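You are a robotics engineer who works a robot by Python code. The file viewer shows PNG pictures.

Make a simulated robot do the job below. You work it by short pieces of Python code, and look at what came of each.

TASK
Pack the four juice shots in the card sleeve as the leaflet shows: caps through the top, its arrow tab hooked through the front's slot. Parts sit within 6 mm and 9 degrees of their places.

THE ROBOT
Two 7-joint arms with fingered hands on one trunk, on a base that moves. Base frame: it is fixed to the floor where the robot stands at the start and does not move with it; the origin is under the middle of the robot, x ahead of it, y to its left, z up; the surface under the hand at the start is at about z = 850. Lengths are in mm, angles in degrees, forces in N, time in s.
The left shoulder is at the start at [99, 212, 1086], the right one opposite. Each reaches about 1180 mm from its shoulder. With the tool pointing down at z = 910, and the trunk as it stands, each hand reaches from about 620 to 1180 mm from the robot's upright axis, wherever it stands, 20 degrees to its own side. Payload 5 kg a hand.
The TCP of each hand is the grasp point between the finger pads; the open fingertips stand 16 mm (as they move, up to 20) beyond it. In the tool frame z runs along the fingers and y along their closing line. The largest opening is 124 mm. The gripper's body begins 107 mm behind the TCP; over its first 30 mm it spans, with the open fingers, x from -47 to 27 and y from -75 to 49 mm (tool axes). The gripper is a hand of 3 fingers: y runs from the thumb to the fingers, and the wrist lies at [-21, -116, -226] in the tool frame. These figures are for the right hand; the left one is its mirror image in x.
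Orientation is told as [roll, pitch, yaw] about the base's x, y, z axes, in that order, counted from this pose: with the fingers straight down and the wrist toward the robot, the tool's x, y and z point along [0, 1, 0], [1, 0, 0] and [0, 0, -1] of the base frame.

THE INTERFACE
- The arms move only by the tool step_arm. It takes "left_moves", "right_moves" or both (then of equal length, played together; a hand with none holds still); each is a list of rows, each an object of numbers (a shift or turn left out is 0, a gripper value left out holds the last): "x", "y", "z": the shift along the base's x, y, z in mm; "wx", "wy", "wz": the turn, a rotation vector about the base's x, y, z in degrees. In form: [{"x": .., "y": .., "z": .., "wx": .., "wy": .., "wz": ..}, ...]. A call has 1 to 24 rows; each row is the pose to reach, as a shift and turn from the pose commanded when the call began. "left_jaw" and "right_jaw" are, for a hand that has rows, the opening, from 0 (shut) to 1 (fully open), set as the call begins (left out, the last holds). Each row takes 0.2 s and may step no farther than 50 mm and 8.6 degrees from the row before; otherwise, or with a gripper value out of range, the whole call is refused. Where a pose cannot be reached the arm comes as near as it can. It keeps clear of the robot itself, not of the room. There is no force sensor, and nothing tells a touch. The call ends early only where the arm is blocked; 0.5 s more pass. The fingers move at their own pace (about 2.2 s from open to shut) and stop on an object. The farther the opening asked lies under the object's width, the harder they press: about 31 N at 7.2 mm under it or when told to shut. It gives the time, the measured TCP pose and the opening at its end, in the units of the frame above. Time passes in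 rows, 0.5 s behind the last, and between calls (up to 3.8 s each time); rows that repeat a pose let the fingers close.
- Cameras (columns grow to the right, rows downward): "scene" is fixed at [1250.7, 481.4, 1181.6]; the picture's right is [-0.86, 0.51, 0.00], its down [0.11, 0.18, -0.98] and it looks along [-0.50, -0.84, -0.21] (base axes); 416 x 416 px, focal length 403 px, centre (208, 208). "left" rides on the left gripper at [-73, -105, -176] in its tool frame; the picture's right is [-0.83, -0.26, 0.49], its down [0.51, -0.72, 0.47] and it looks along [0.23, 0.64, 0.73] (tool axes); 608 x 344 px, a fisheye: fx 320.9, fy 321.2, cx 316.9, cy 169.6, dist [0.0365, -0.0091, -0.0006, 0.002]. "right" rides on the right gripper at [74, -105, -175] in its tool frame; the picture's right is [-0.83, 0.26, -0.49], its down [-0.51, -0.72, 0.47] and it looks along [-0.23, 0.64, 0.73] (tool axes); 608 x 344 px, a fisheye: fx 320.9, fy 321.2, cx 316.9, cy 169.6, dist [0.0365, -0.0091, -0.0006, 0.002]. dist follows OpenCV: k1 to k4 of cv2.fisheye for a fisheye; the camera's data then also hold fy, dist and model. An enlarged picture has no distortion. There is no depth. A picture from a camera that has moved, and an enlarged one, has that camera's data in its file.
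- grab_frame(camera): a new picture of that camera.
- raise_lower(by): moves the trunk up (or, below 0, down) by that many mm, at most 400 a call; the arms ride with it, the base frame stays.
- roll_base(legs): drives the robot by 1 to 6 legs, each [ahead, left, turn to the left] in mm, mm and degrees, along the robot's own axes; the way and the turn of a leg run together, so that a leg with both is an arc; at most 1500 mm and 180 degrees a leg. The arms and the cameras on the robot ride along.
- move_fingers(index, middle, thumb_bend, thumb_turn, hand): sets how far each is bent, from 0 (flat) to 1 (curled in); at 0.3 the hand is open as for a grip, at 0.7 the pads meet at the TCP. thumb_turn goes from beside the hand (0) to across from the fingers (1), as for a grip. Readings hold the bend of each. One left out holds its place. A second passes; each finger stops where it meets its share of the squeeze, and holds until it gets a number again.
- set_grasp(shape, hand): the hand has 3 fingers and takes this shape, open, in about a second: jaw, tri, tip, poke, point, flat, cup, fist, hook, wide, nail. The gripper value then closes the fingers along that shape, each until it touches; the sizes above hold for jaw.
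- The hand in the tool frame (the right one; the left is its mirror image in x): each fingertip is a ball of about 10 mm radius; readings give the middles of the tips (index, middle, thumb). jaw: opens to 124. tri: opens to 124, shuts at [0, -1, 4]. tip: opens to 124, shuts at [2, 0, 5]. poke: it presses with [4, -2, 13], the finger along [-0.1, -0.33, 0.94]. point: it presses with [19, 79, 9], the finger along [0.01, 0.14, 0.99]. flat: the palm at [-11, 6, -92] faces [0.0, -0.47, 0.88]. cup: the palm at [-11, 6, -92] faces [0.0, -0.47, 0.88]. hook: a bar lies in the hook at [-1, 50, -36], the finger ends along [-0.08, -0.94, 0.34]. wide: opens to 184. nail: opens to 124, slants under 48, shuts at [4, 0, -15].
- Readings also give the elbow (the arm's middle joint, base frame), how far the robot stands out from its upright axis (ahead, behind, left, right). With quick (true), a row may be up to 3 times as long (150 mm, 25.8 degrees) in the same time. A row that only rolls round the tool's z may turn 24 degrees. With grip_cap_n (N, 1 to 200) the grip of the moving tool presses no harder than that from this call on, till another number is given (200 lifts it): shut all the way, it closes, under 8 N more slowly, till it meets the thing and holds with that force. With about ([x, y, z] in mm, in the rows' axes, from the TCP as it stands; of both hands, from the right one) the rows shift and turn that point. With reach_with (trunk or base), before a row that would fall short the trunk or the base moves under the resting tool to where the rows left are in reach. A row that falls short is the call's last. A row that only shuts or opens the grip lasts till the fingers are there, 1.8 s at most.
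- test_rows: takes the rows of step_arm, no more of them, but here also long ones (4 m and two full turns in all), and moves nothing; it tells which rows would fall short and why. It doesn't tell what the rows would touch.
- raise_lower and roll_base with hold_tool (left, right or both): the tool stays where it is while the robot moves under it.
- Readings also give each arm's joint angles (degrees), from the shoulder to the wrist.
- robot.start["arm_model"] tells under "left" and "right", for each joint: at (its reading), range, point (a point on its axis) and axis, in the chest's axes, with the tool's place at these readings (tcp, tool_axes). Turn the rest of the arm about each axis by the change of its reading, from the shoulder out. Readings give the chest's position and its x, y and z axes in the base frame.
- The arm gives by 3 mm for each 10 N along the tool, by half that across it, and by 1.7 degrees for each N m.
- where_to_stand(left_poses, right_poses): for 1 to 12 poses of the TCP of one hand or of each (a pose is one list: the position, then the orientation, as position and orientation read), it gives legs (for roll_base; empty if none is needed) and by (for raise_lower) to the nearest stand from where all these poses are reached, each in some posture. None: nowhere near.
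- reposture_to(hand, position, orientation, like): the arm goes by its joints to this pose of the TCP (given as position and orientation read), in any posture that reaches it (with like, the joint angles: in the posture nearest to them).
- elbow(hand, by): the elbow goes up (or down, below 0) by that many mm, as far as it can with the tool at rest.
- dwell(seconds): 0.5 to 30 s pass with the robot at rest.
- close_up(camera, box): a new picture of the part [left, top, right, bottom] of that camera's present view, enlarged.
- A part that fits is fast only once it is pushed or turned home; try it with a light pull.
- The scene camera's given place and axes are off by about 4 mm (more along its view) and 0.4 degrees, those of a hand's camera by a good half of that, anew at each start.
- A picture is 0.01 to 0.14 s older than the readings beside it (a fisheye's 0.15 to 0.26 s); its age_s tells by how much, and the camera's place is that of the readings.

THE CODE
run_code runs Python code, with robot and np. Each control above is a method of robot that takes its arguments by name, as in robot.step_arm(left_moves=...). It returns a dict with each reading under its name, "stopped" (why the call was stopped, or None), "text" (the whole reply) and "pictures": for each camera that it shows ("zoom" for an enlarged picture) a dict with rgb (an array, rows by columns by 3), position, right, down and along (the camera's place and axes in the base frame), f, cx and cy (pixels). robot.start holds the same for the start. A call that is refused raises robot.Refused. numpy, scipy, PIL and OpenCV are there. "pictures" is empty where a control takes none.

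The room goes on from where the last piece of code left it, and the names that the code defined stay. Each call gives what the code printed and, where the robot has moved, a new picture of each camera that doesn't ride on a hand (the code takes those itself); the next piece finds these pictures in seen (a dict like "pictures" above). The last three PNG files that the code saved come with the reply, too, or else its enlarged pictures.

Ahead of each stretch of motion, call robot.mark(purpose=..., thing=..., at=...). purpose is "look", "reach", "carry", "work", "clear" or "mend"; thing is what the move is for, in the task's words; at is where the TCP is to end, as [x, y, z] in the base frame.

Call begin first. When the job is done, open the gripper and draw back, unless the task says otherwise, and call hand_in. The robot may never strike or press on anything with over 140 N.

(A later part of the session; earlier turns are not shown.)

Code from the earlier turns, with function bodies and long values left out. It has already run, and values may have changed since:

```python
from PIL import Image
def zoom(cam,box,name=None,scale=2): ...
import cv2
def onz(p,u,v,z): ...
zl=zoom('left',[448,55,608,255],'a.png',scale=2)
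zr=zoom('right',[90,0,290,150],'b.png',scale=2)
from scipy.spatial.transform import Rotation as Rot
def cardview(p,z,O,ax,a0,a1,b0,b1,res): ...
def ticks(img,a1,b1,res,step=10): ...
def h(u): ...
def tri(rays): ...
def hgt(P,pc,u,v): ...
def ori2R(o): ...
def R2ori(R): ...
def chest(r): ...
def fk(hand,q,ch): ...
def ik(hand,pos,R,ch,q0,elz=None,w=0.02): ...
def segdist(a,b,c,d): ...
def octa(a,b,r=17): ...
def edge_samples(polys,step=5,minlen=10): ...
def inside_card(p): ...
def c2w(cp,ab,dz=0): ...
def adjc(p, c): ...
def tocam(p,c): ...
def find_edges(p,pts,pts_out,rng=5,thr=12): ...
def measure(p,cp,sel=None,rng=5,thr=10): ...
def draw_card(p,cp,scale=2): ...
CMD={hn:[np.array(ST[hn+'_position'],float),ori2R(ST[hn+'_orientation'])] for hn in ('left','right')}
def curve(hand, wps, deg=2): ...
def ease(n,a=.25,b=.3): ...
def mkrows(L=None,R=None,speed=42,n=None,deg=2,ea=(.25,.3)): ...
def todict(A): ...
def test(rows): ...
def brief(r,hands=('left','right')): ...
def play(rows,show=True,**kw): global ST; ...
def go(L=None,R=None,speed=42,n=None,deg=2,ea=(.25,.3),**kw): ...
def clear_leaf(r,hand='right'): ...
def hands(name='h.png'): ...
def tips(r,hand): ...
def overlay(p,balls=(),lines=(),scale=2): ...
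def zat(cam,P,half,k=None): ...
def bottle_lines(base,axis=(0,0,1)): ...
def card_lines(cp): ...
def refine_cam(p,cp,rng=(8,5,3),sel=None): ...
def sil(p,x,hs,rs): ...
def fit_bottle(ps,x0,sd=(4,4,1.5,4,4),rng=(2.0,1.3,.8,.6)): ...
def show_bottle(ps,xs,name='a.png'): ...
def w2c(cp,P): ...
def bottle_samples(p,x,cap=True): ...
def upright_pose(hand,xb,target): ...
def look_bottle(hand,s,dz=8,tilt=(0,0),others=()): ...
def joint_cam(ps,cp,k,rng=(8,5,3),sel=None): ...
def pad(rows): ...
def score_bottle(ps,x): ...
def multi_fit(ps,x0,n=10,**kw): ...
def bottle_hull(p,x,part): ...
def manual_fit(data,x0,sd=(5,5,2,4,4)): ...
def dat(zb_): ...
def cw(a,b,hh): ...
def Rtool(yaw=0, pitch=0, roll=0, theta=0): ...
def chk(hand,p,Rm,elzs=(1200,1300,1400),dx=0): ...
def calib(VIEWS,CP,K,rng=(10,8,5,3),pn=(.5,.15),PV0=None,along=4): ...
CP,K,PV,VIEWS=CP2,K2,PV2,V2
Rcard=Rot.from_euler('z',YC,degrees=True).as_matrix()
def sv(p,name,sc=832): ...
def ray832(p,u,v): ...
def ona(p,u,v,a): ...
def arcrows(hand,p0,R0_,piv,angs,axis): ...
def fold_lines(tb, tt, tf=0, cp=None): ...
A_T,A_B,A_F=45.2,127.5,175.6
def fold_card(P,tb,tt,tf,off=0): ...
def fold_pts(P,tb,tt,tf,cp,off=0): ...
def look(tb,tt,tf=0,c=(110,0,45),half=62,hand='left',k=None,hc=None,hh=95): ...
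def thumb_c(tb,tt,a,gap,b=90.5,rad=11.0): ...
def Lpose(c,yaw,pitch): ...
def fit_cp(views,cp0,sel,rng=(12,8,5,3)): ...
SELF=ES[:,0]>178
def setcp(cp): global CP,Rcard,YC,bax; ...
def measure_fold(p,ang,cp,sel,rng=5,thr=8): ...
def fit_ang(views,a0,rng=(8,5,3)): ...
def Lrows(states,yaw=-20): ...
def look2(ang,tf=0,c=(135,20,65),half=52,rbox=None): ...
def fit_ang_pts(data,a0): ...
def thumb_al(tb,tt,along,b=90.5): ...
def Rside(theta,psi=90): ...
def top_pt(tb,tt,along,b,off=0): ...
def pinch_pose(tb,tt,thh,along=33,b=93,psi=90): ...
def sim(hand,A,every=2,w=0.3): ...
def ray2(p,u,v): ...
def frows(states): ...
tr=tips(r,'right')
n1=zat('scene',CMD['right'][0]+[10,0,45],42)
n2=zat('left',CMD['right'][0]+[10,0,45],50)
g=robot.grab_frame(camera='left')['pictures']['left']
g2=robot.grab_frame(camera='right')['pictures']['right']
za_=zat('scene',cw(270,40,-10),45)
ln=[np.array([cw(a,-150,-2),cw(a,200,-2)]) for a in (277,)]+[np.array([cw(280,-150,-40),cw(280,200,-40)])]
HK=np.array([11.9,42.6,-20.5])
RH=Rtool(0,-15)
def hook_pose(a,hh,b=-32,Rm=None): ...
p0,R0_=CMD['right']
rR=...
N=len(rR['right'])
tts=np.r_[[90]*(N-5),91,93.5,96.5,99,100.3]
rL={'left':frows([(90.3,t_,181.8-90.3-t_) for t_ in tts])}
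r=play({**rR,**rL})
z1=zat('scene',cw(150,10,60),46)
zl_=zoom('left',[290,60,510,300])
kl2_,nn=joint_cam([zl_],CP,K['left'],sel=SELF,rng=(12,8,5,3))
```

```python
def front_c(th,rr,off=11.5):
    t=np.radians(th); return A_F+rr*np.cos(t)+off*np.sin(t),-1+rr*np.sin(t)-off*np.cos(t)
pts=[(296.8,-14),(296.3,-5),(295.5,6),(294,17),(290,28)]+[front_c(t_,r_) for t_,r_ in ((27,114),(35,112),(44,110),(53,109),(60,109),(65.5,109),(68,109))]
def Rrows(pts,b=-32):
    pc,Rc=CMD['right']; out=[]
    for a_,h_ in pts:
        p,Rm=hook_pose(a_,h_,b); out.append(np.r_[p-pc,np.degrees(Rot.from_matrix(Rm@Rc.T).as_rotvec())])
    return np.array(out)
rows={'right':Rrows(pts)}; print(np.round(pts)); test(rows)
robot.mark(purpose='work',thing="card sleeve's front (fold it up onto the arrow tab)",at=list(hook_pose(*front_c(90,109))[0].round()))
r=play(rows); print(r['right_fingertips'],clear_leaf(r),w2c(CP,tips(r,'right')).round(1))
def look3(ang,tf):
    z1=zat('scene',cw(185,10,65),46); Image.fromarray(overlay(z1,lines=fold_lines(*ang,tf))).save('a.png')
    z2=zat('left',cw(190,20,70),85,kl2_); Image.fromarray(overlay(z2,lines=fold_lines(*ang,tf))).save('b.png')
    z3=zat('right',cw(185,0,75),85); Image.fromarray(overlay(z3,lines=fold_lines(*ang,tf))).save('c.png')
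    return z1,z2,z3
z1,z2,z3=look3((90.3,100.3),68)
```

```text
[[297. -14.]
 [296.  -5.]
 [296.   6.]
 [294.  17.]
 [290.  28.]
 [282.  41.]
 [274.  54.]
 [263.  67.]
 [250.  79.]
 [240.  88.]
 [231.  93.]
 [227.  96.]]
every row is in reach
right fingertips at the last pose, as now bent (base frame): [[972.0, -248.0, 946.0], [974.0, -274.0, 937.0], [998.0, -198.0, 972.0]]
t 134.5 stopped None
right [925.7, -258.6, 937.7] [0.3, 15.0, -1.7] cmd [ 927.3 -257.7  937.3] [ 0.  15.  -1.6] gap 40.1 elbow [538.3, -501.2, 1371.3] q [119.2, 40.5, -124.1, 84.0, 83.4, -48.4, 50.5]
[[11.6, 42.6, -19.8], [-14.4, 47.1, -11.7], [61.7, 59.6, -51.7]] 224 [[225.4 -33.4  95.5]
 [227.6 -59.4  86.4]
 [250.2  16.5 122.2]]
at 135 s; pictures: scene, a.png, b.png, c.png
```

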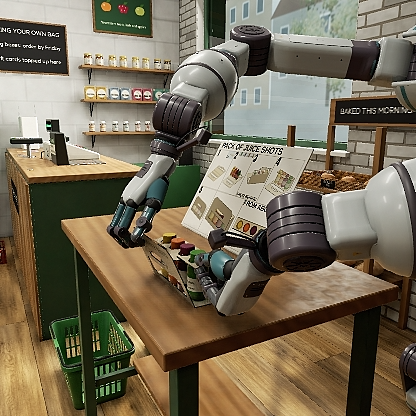

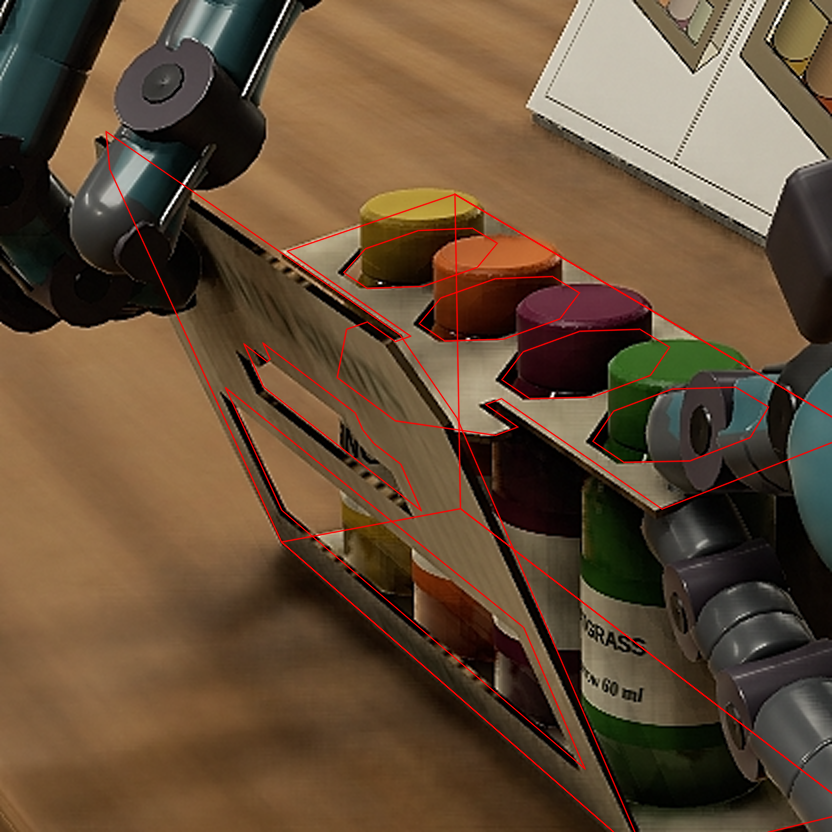

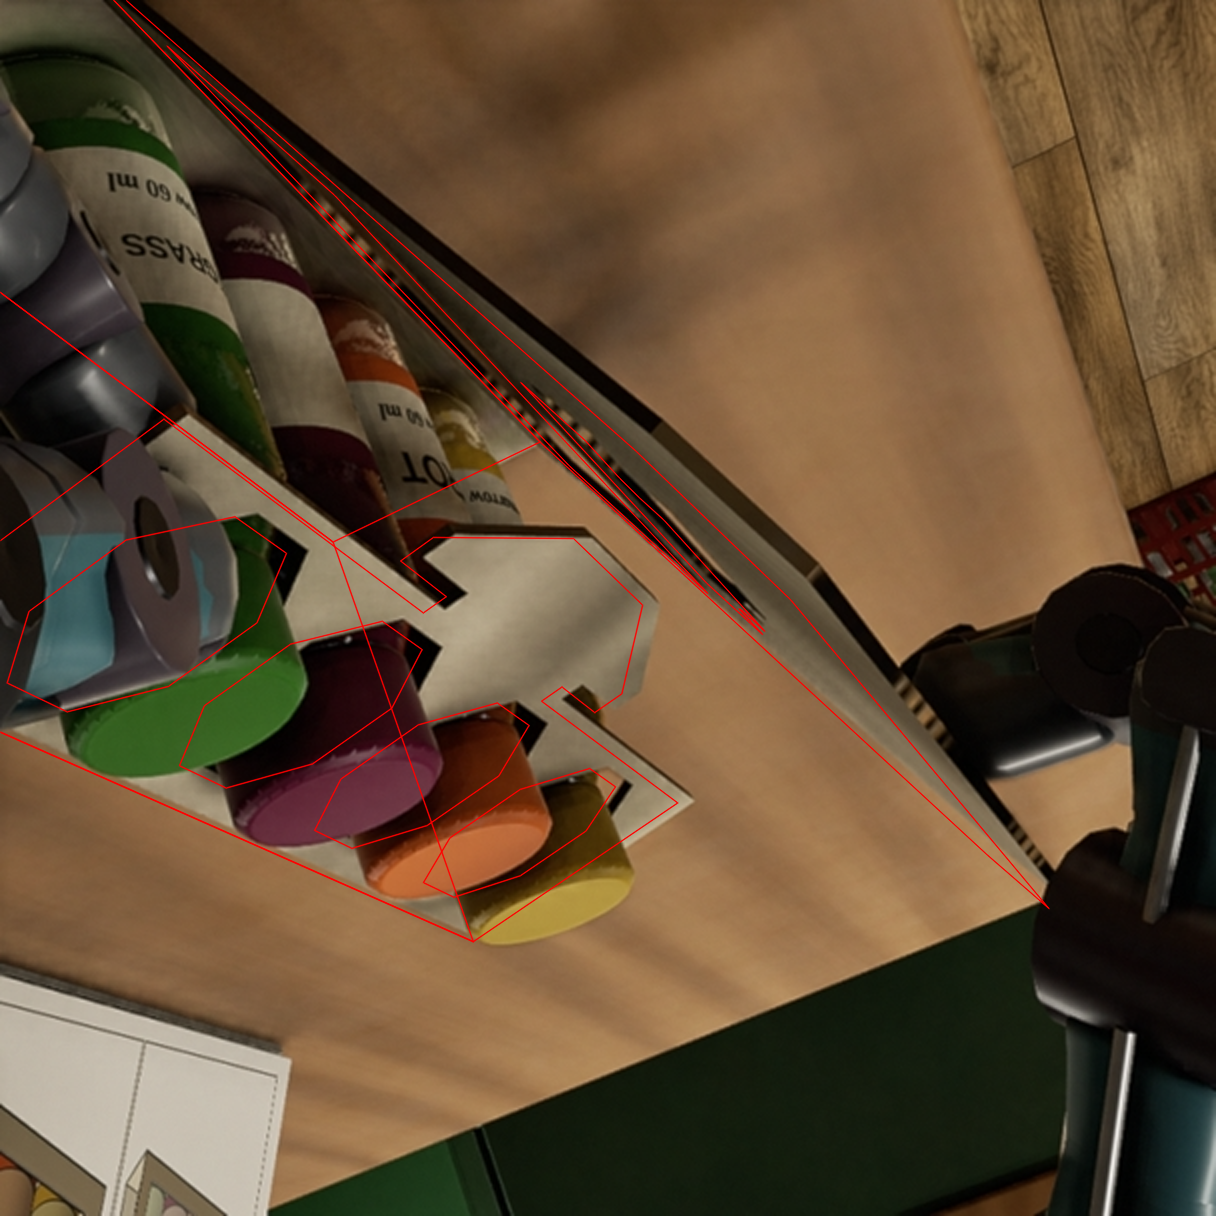

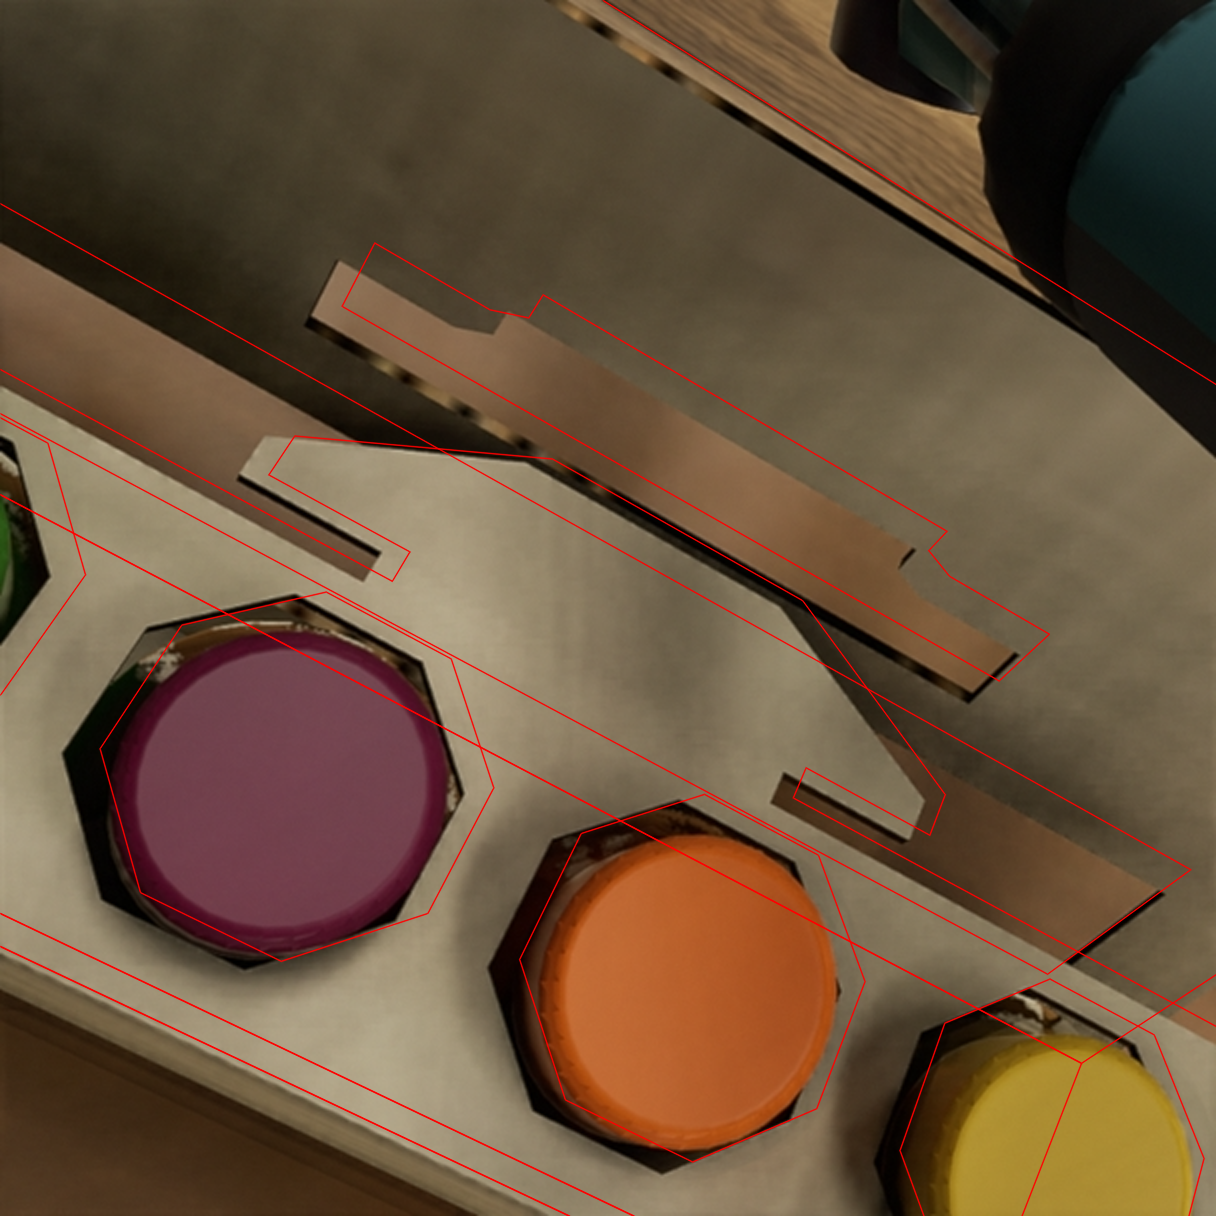

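```python
pts=[front_c(t_,109,10.3) for t_ in (70,74,78,81.5,84.5,86.5,87.5)]
r=play({'right':Rrows(pts)}); print(r['right_fingertips'],w2c(CP,tips(r,'right')).round(1))
def look4():
    z1=zat('scene',cw(178,25,72),32); sv(z1,'a.png',1000)
    z2=zat('left',cw(178,30,75),70,kl2_); sv(z2,'b.png',1000)
    z3=zat('right',cw(172,20,78),105); sv(z3,'c.png',1216)
    return z1,z2,z3
z1,z2,z3=look4()
```

```text
t 136.2 stopped None
right [889.5, -257.2, 949.6] [0.3, 14.9, -1.7] cmd [ 890.8 -256.6  949. ] [ 0.  15.  -1.6] gap 40.1 elbow [512.4, -526.4, 1370.3] q [119.4, 44.8, -121.4, 91.4, 78.4, -51.7, 54.7]
[[12.0, 41.7, -19.9], [-14.4, 47.1, -11.7], [61.7, 59.6, -51.7]] [[188.3 -32.7 107.8]
 [191.4 -59.   98.4]
 [213.9  16.8 134.2]]
at 136 s; pictures: scene, a.png, b.png, c.png
```

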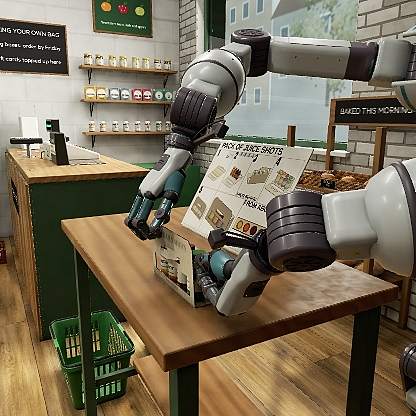

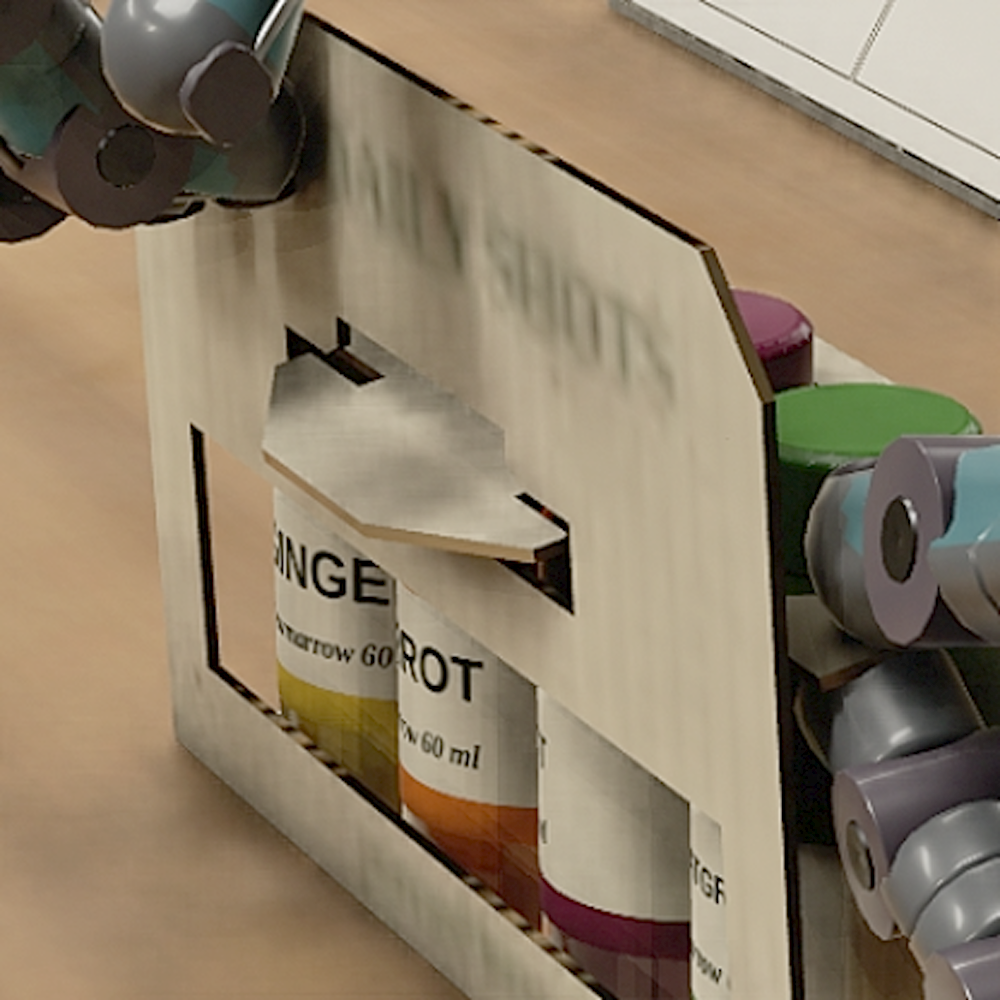

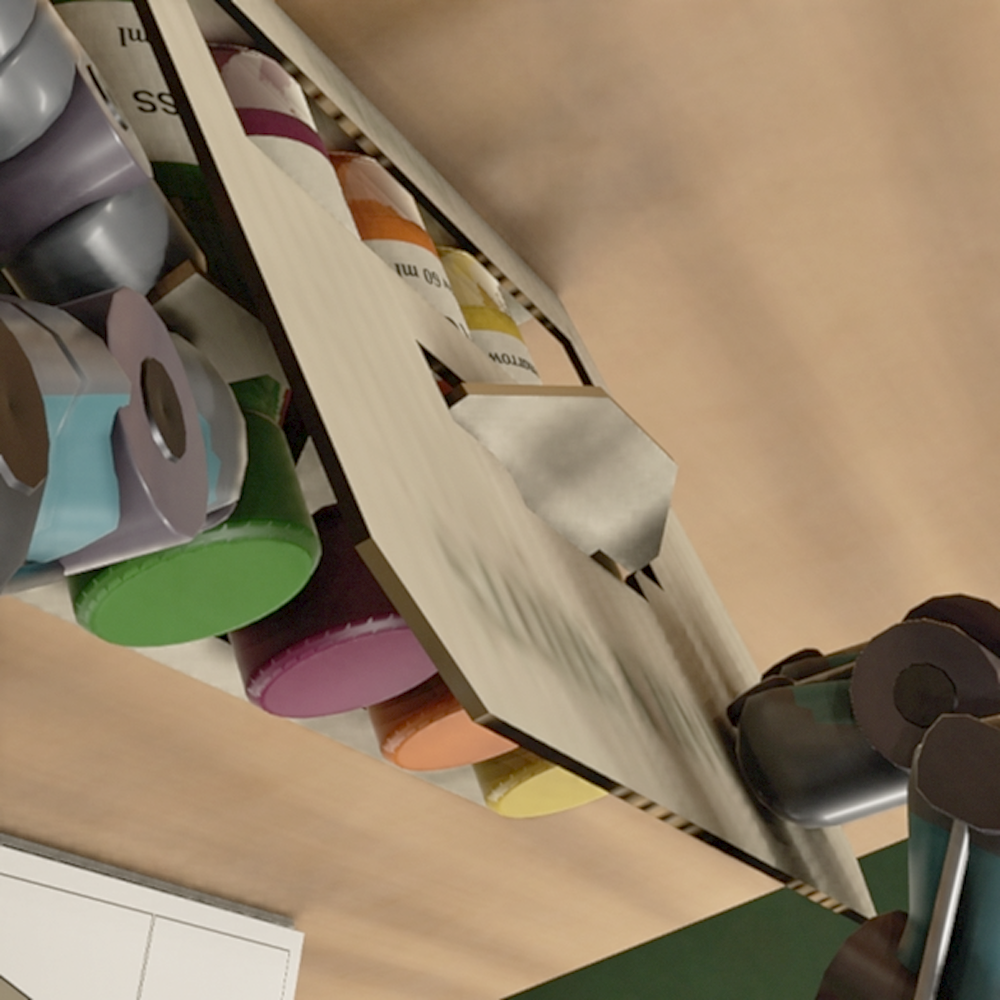

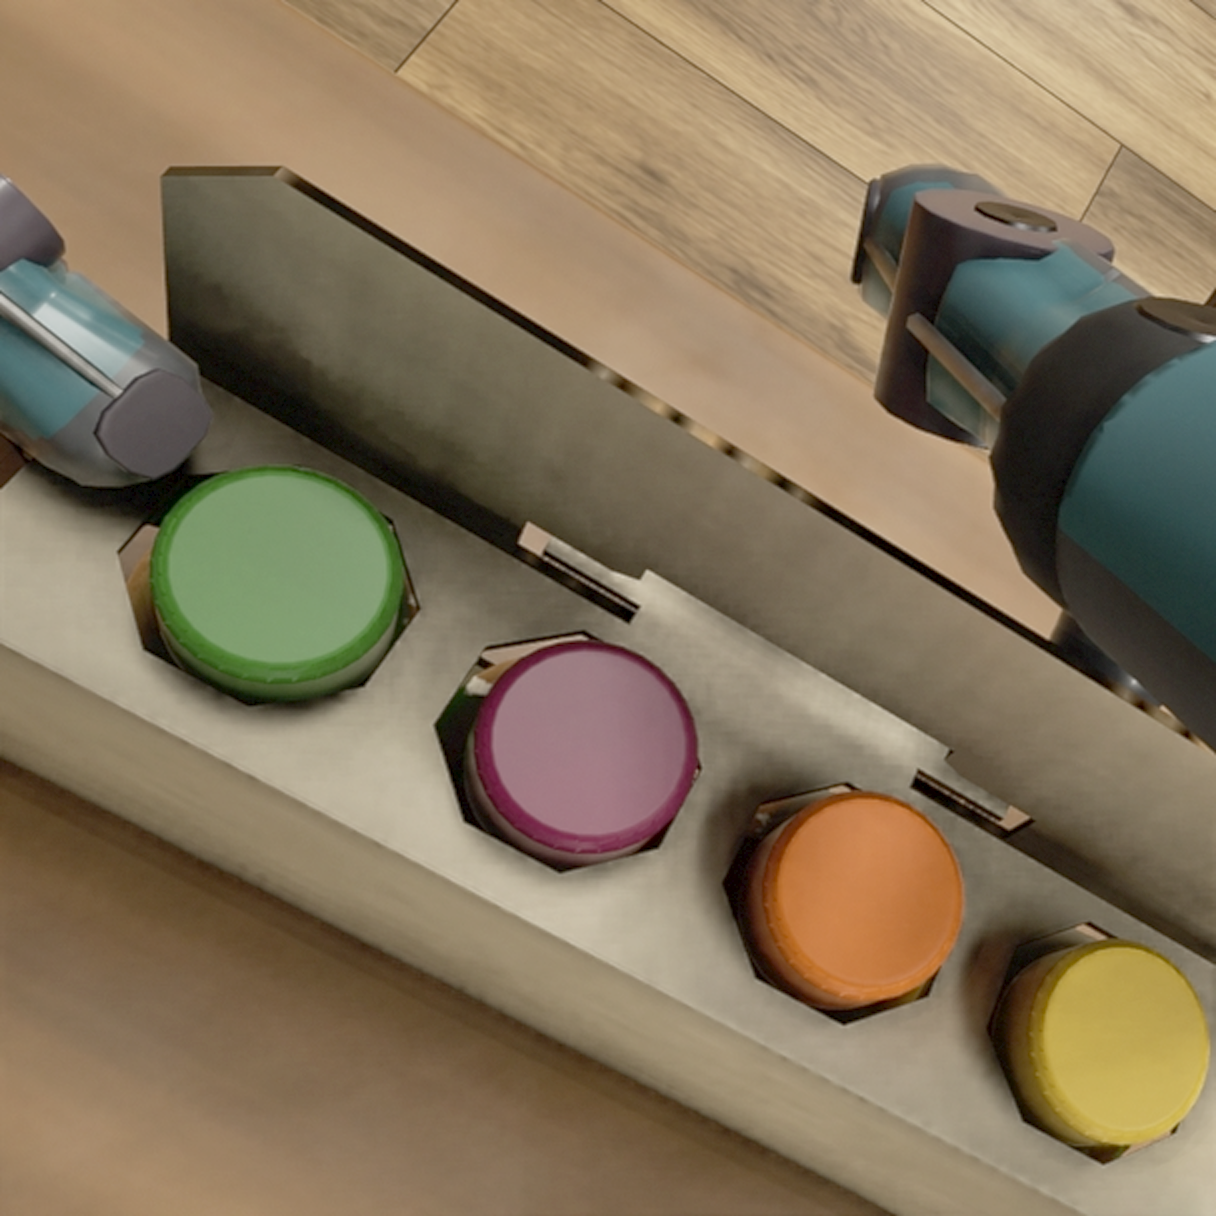

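```python
pts=[front_c(t_,109,10.3) for t_ in (88.8,90.2,91.2,91.7)]
r=play({'right':Rrows(pts)}); print(r['right_fingertips'],w2c(CP,tips(r,'right')).round(1))
z1,z2,z3=look4()
```

```text
t 137.3 stopped None
right [882.0, -258.0, 950.6] [0.2, 15.0, -1.7] cmd [ 882.9 -256.4  949.8] [ 0.  15.  -1.6] gap 40.1 elbow [511.0, -533.5, 1372.4] q [119.7, 45.5, -121.4, 92.8, 77.7, -52.1, 55.5]
[[11.3, 42.7, -19.7], [-14.4, 47.1, -11.7], [61.7, 59.6, -51.7]] [[181.8 -34.3 108.3]
 [183.9 -60.   99.3]
 [206.5  15.9 135. ]]
at 137 s; pictures: scene, a.png, b.png, c.png
```

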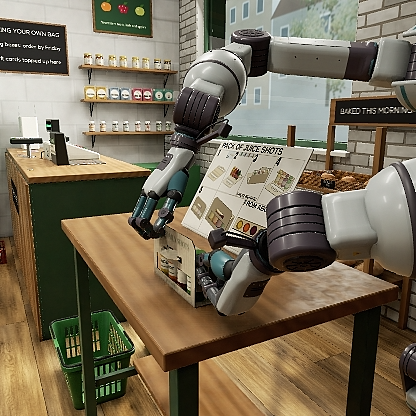

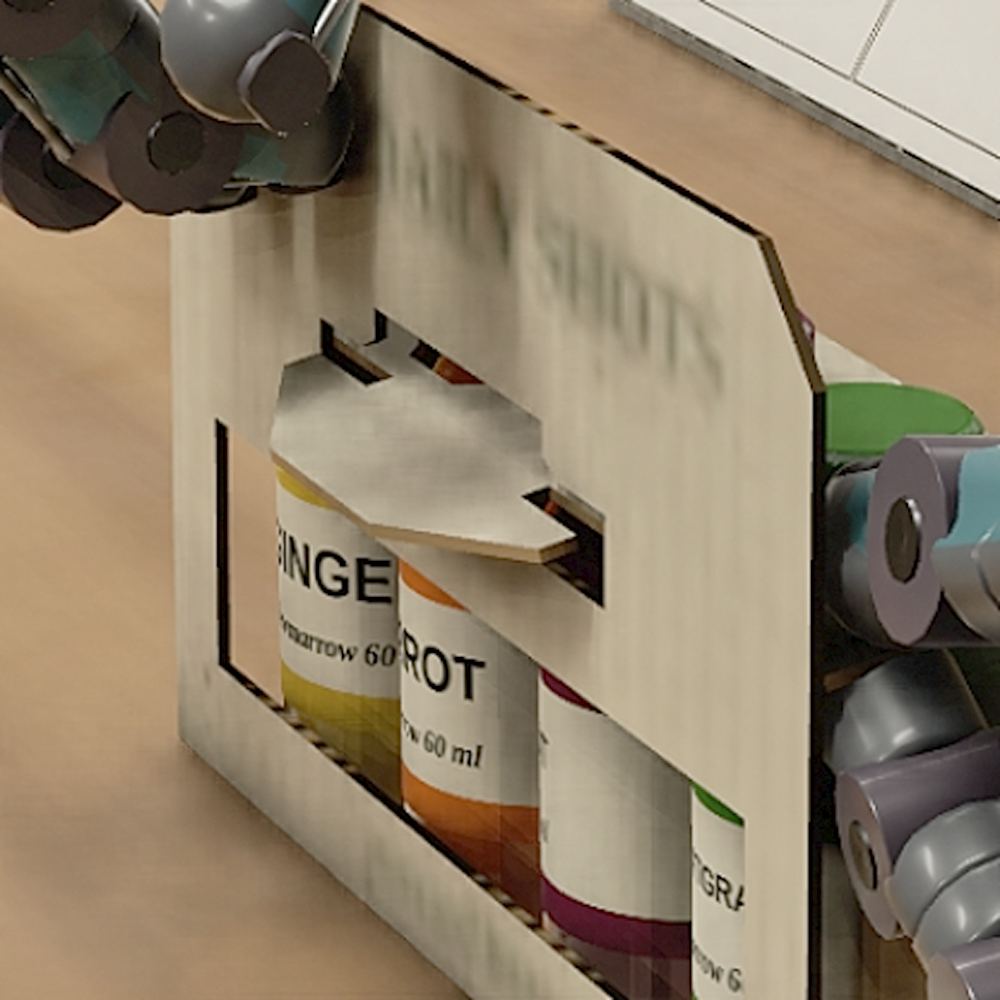

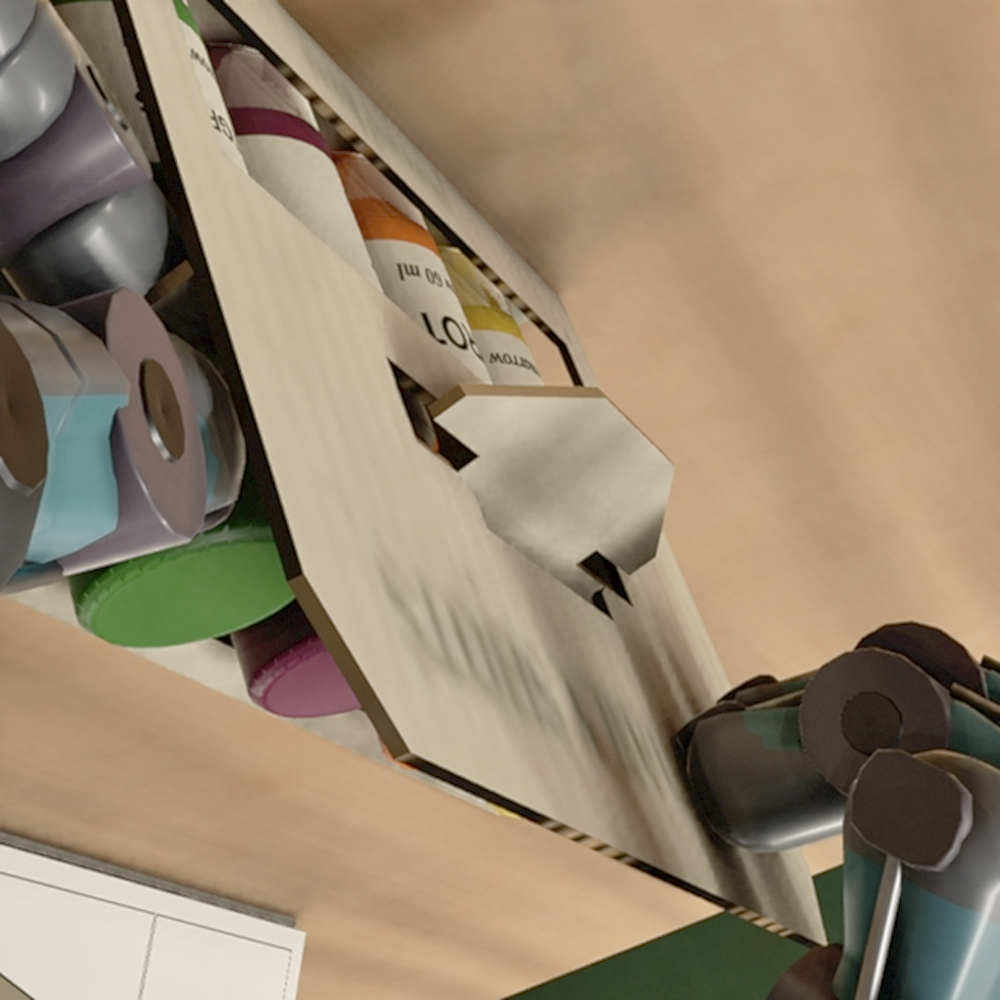

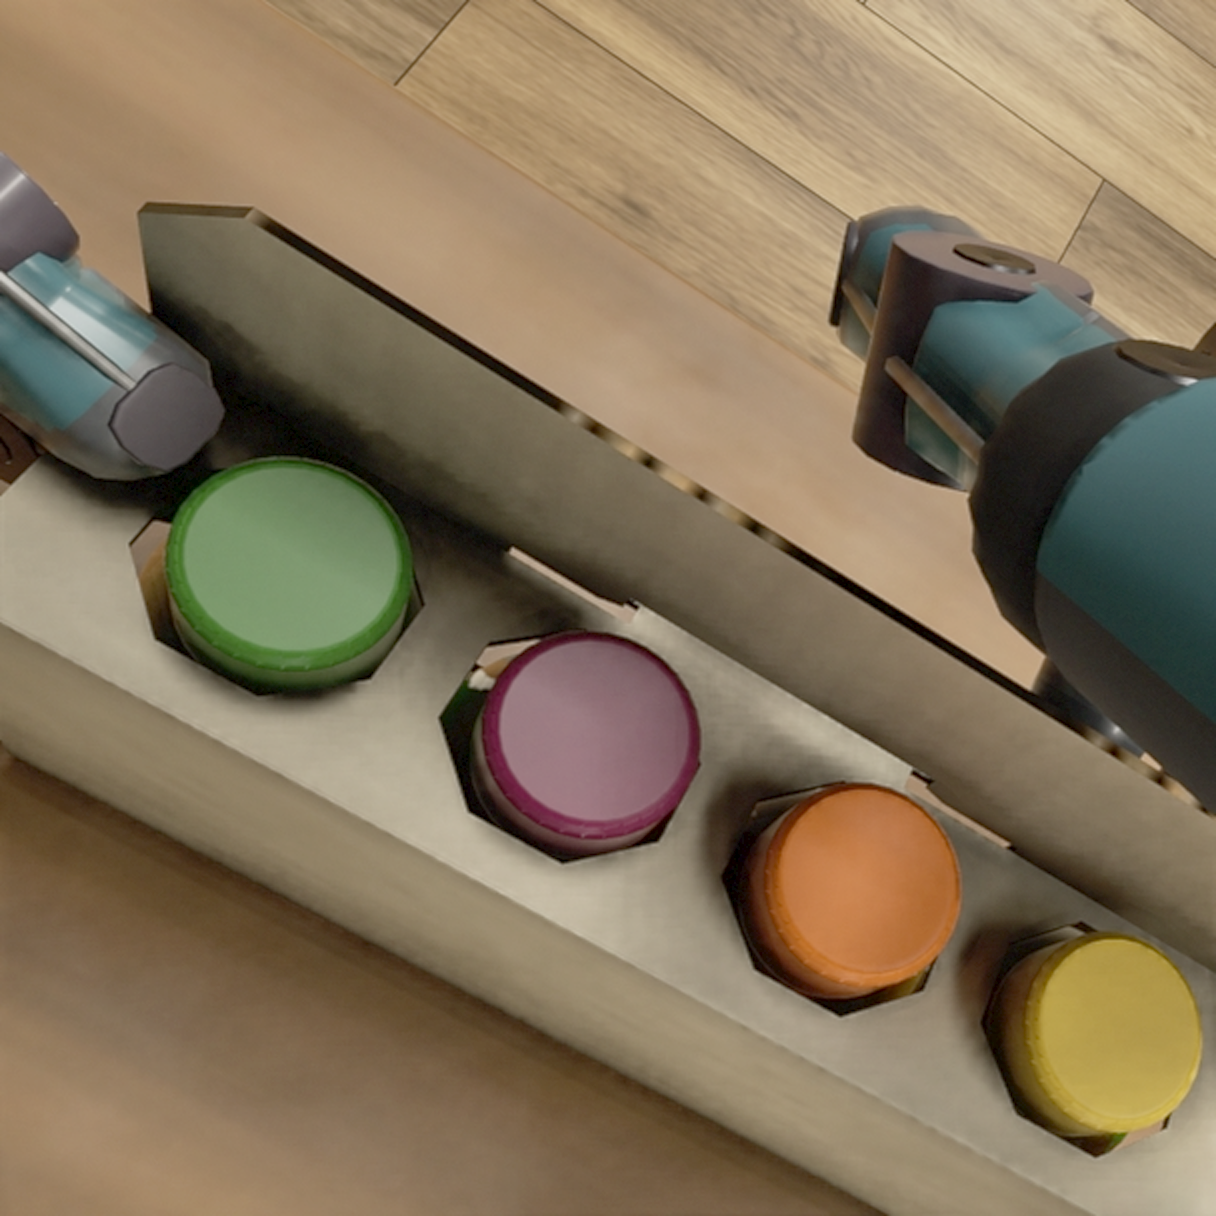

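```python
robot.mark(purpose='work',thing='arrow tab (hook it in the slot)',at=list((CMD['left'][0]+[0,0,5.3]).round()))
r=play({'left':np.array([[0,0,1.5,0,0,0],[0.1,0,3.6,0,0,0],[0.2,0,5.3,0,0,0]],float)}); print(r['left_fingertips'])
z1,z2,z3=look4()
```

```text
t 138.4 stopped None
left [908.2, -112.8, 931.1] [85.4, 88.3, 173.7] cmd [ 910.2 -113.9  930.7] [ 90.   88.2 178.4] gap 0.0 elbow [565.5, 388.5, 1140.6] q [84.4, 26.0, -82.6, 69.6, 121.3, -51.3, 110.1]
[[-4.2, 7.9, 4.8], [13.5, -1.6, -70.5], [-0.1, -8.8, 3.2]]
at 138 s; pictures: scene, a.png, b.png, c.png
```

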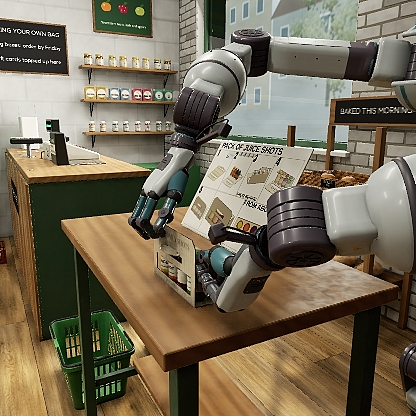

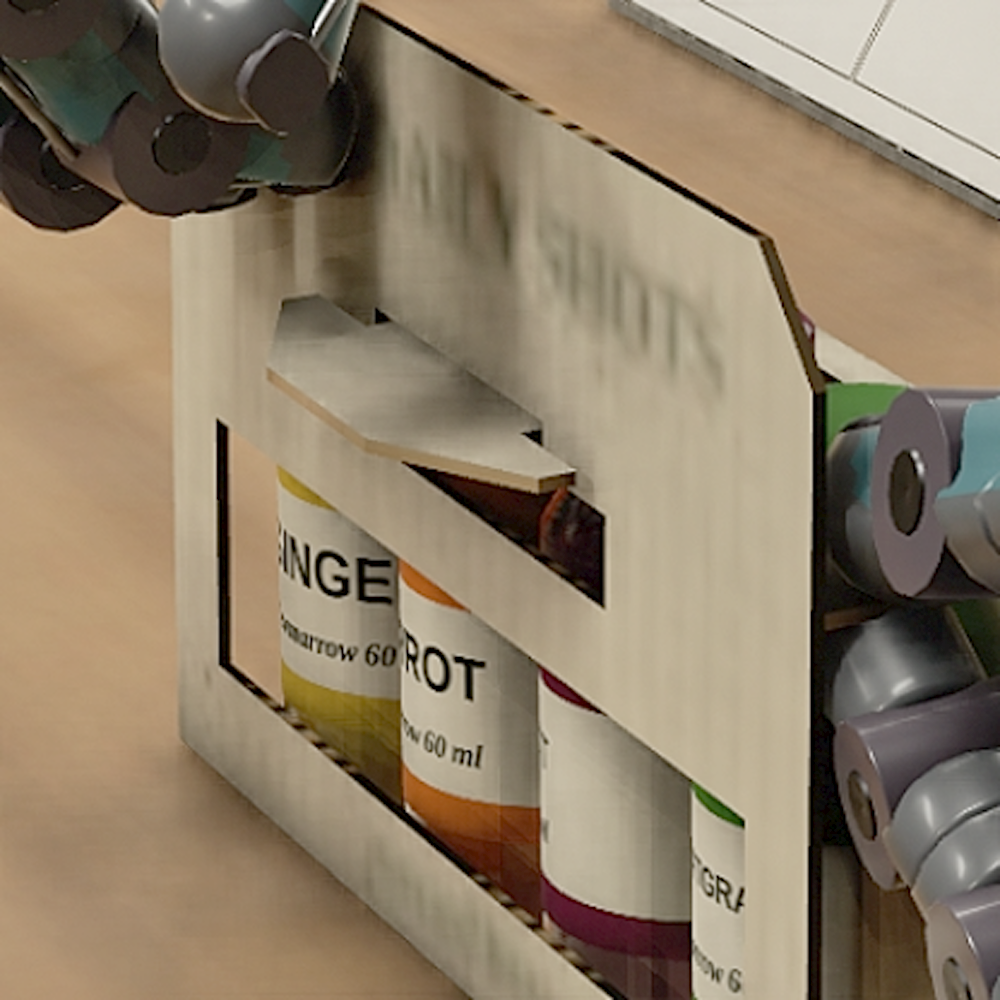

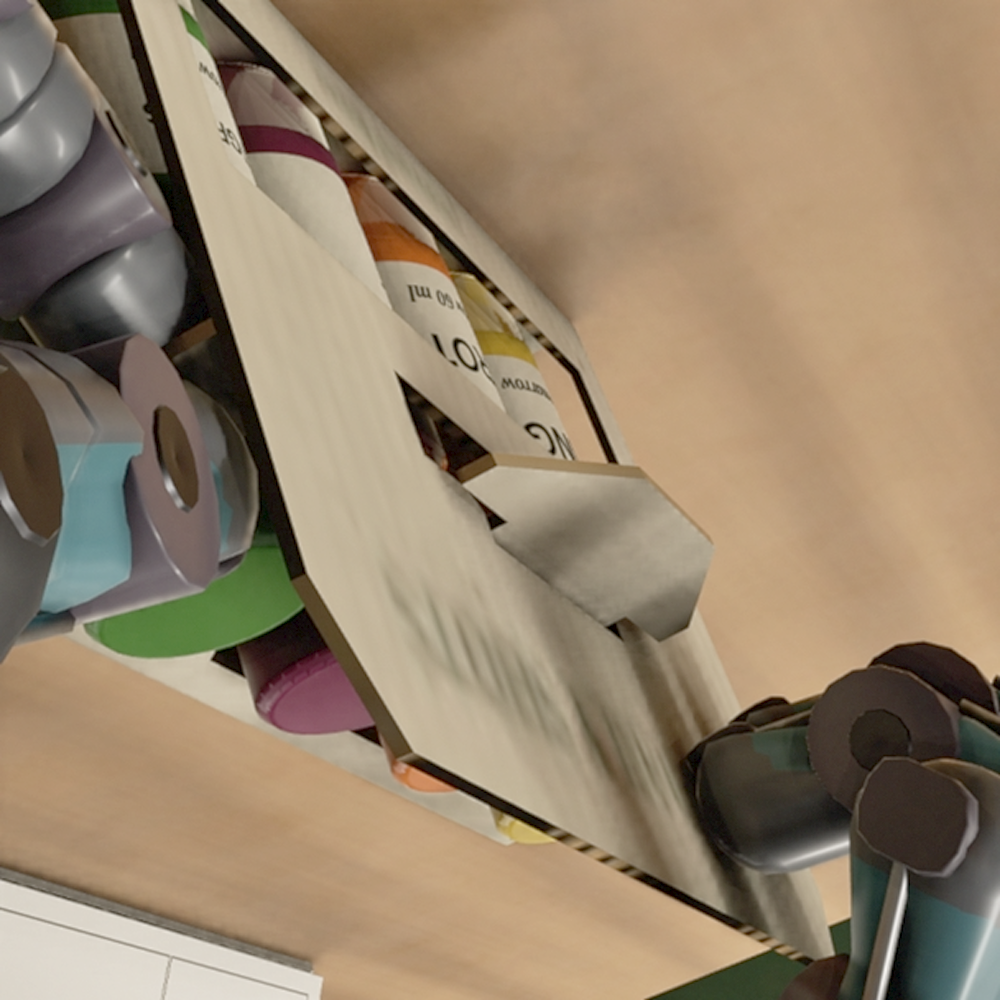

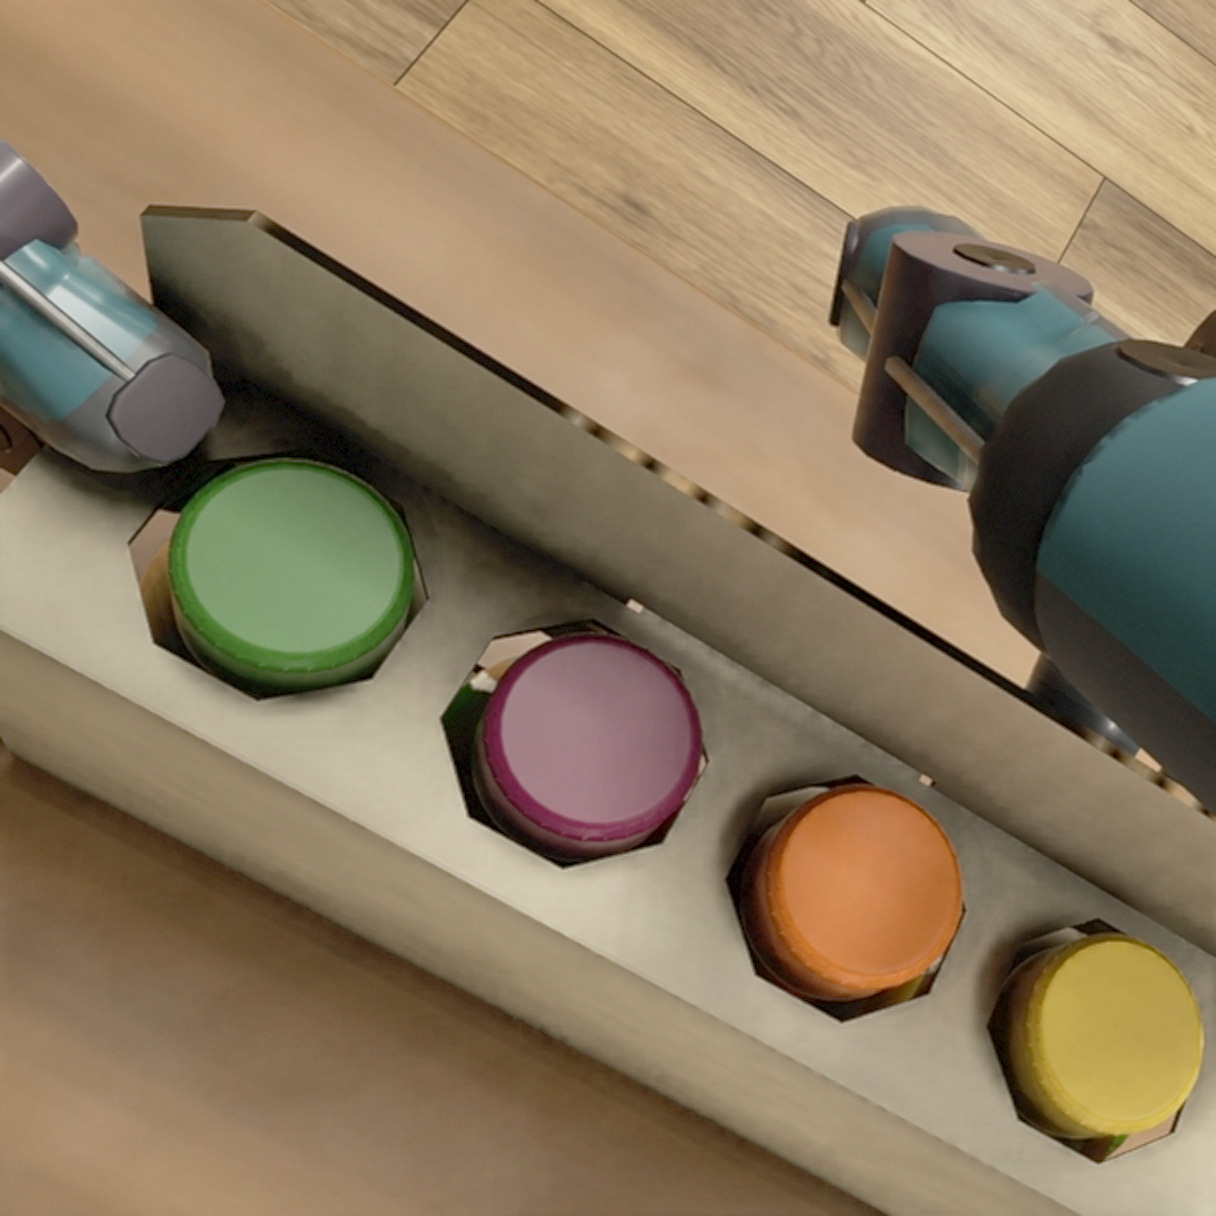

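```python
p=CMD['left'][0].copy(); out=Rcard@[0,1,0]
robot.mark(purpose='clear',thing='card sleeve',at=list((p+out*90+[0,0,45]).round()))
r=robot.step_arm(left_moves=[{}],left_jaw=0.08); ST=r; print(r['left_finger_gap'],r['left_fingertips'])
r=go(L=[(p+out*45,None),(p+out*90+[-15,0,45],None)],speed=28,ea=(.45,.3))
pts=[front_c(t_,109,10.3) for t_ in (91,89.5,87,83)]
r=play({'right':Rrows(pts)})
z1=zat('scene',cw(160,15,62),46); sv(z1,'a.png',1000)
z2=zat('left',cw(160,40,60),75); sv(z2,'b.png',1000)
z3=zat('right',cw(160,10,78),115); sv(z3,'c.png',1216)
```

```text
8.5 [[-3.4, 13.3, 4.9], [13.8, -3.7, -63.6], [0.5, -16.2, 4.1]]
t 141.6 stopped None
left [896.8, -23.2, 976.0] [85.3, 88.2, 173.5] cmd [897.8 -24.  975.7] [ 90.   88.2 178.4] gap 10.3 elbow [533.4, 463.5, 1167.4] q [86.1, 36.0, -80.9, 77.3, 123.1, -54.9, 110.1]
t 142.9 stopped None
right [897.9, -256.8, 947.4] [0.2, 15.1, -1.6] cmd [ 899.3 -256.9  947.5] [ 0.  15.  -1.6] gap 40.1 elbow [517.7, -526.2, 1368.0] q [119.0, 44.4, -120.6, 90.1, 79.0, -52.0, 53.6]
at 143 s; pictures: scene, a.png, b.png, c.png
```

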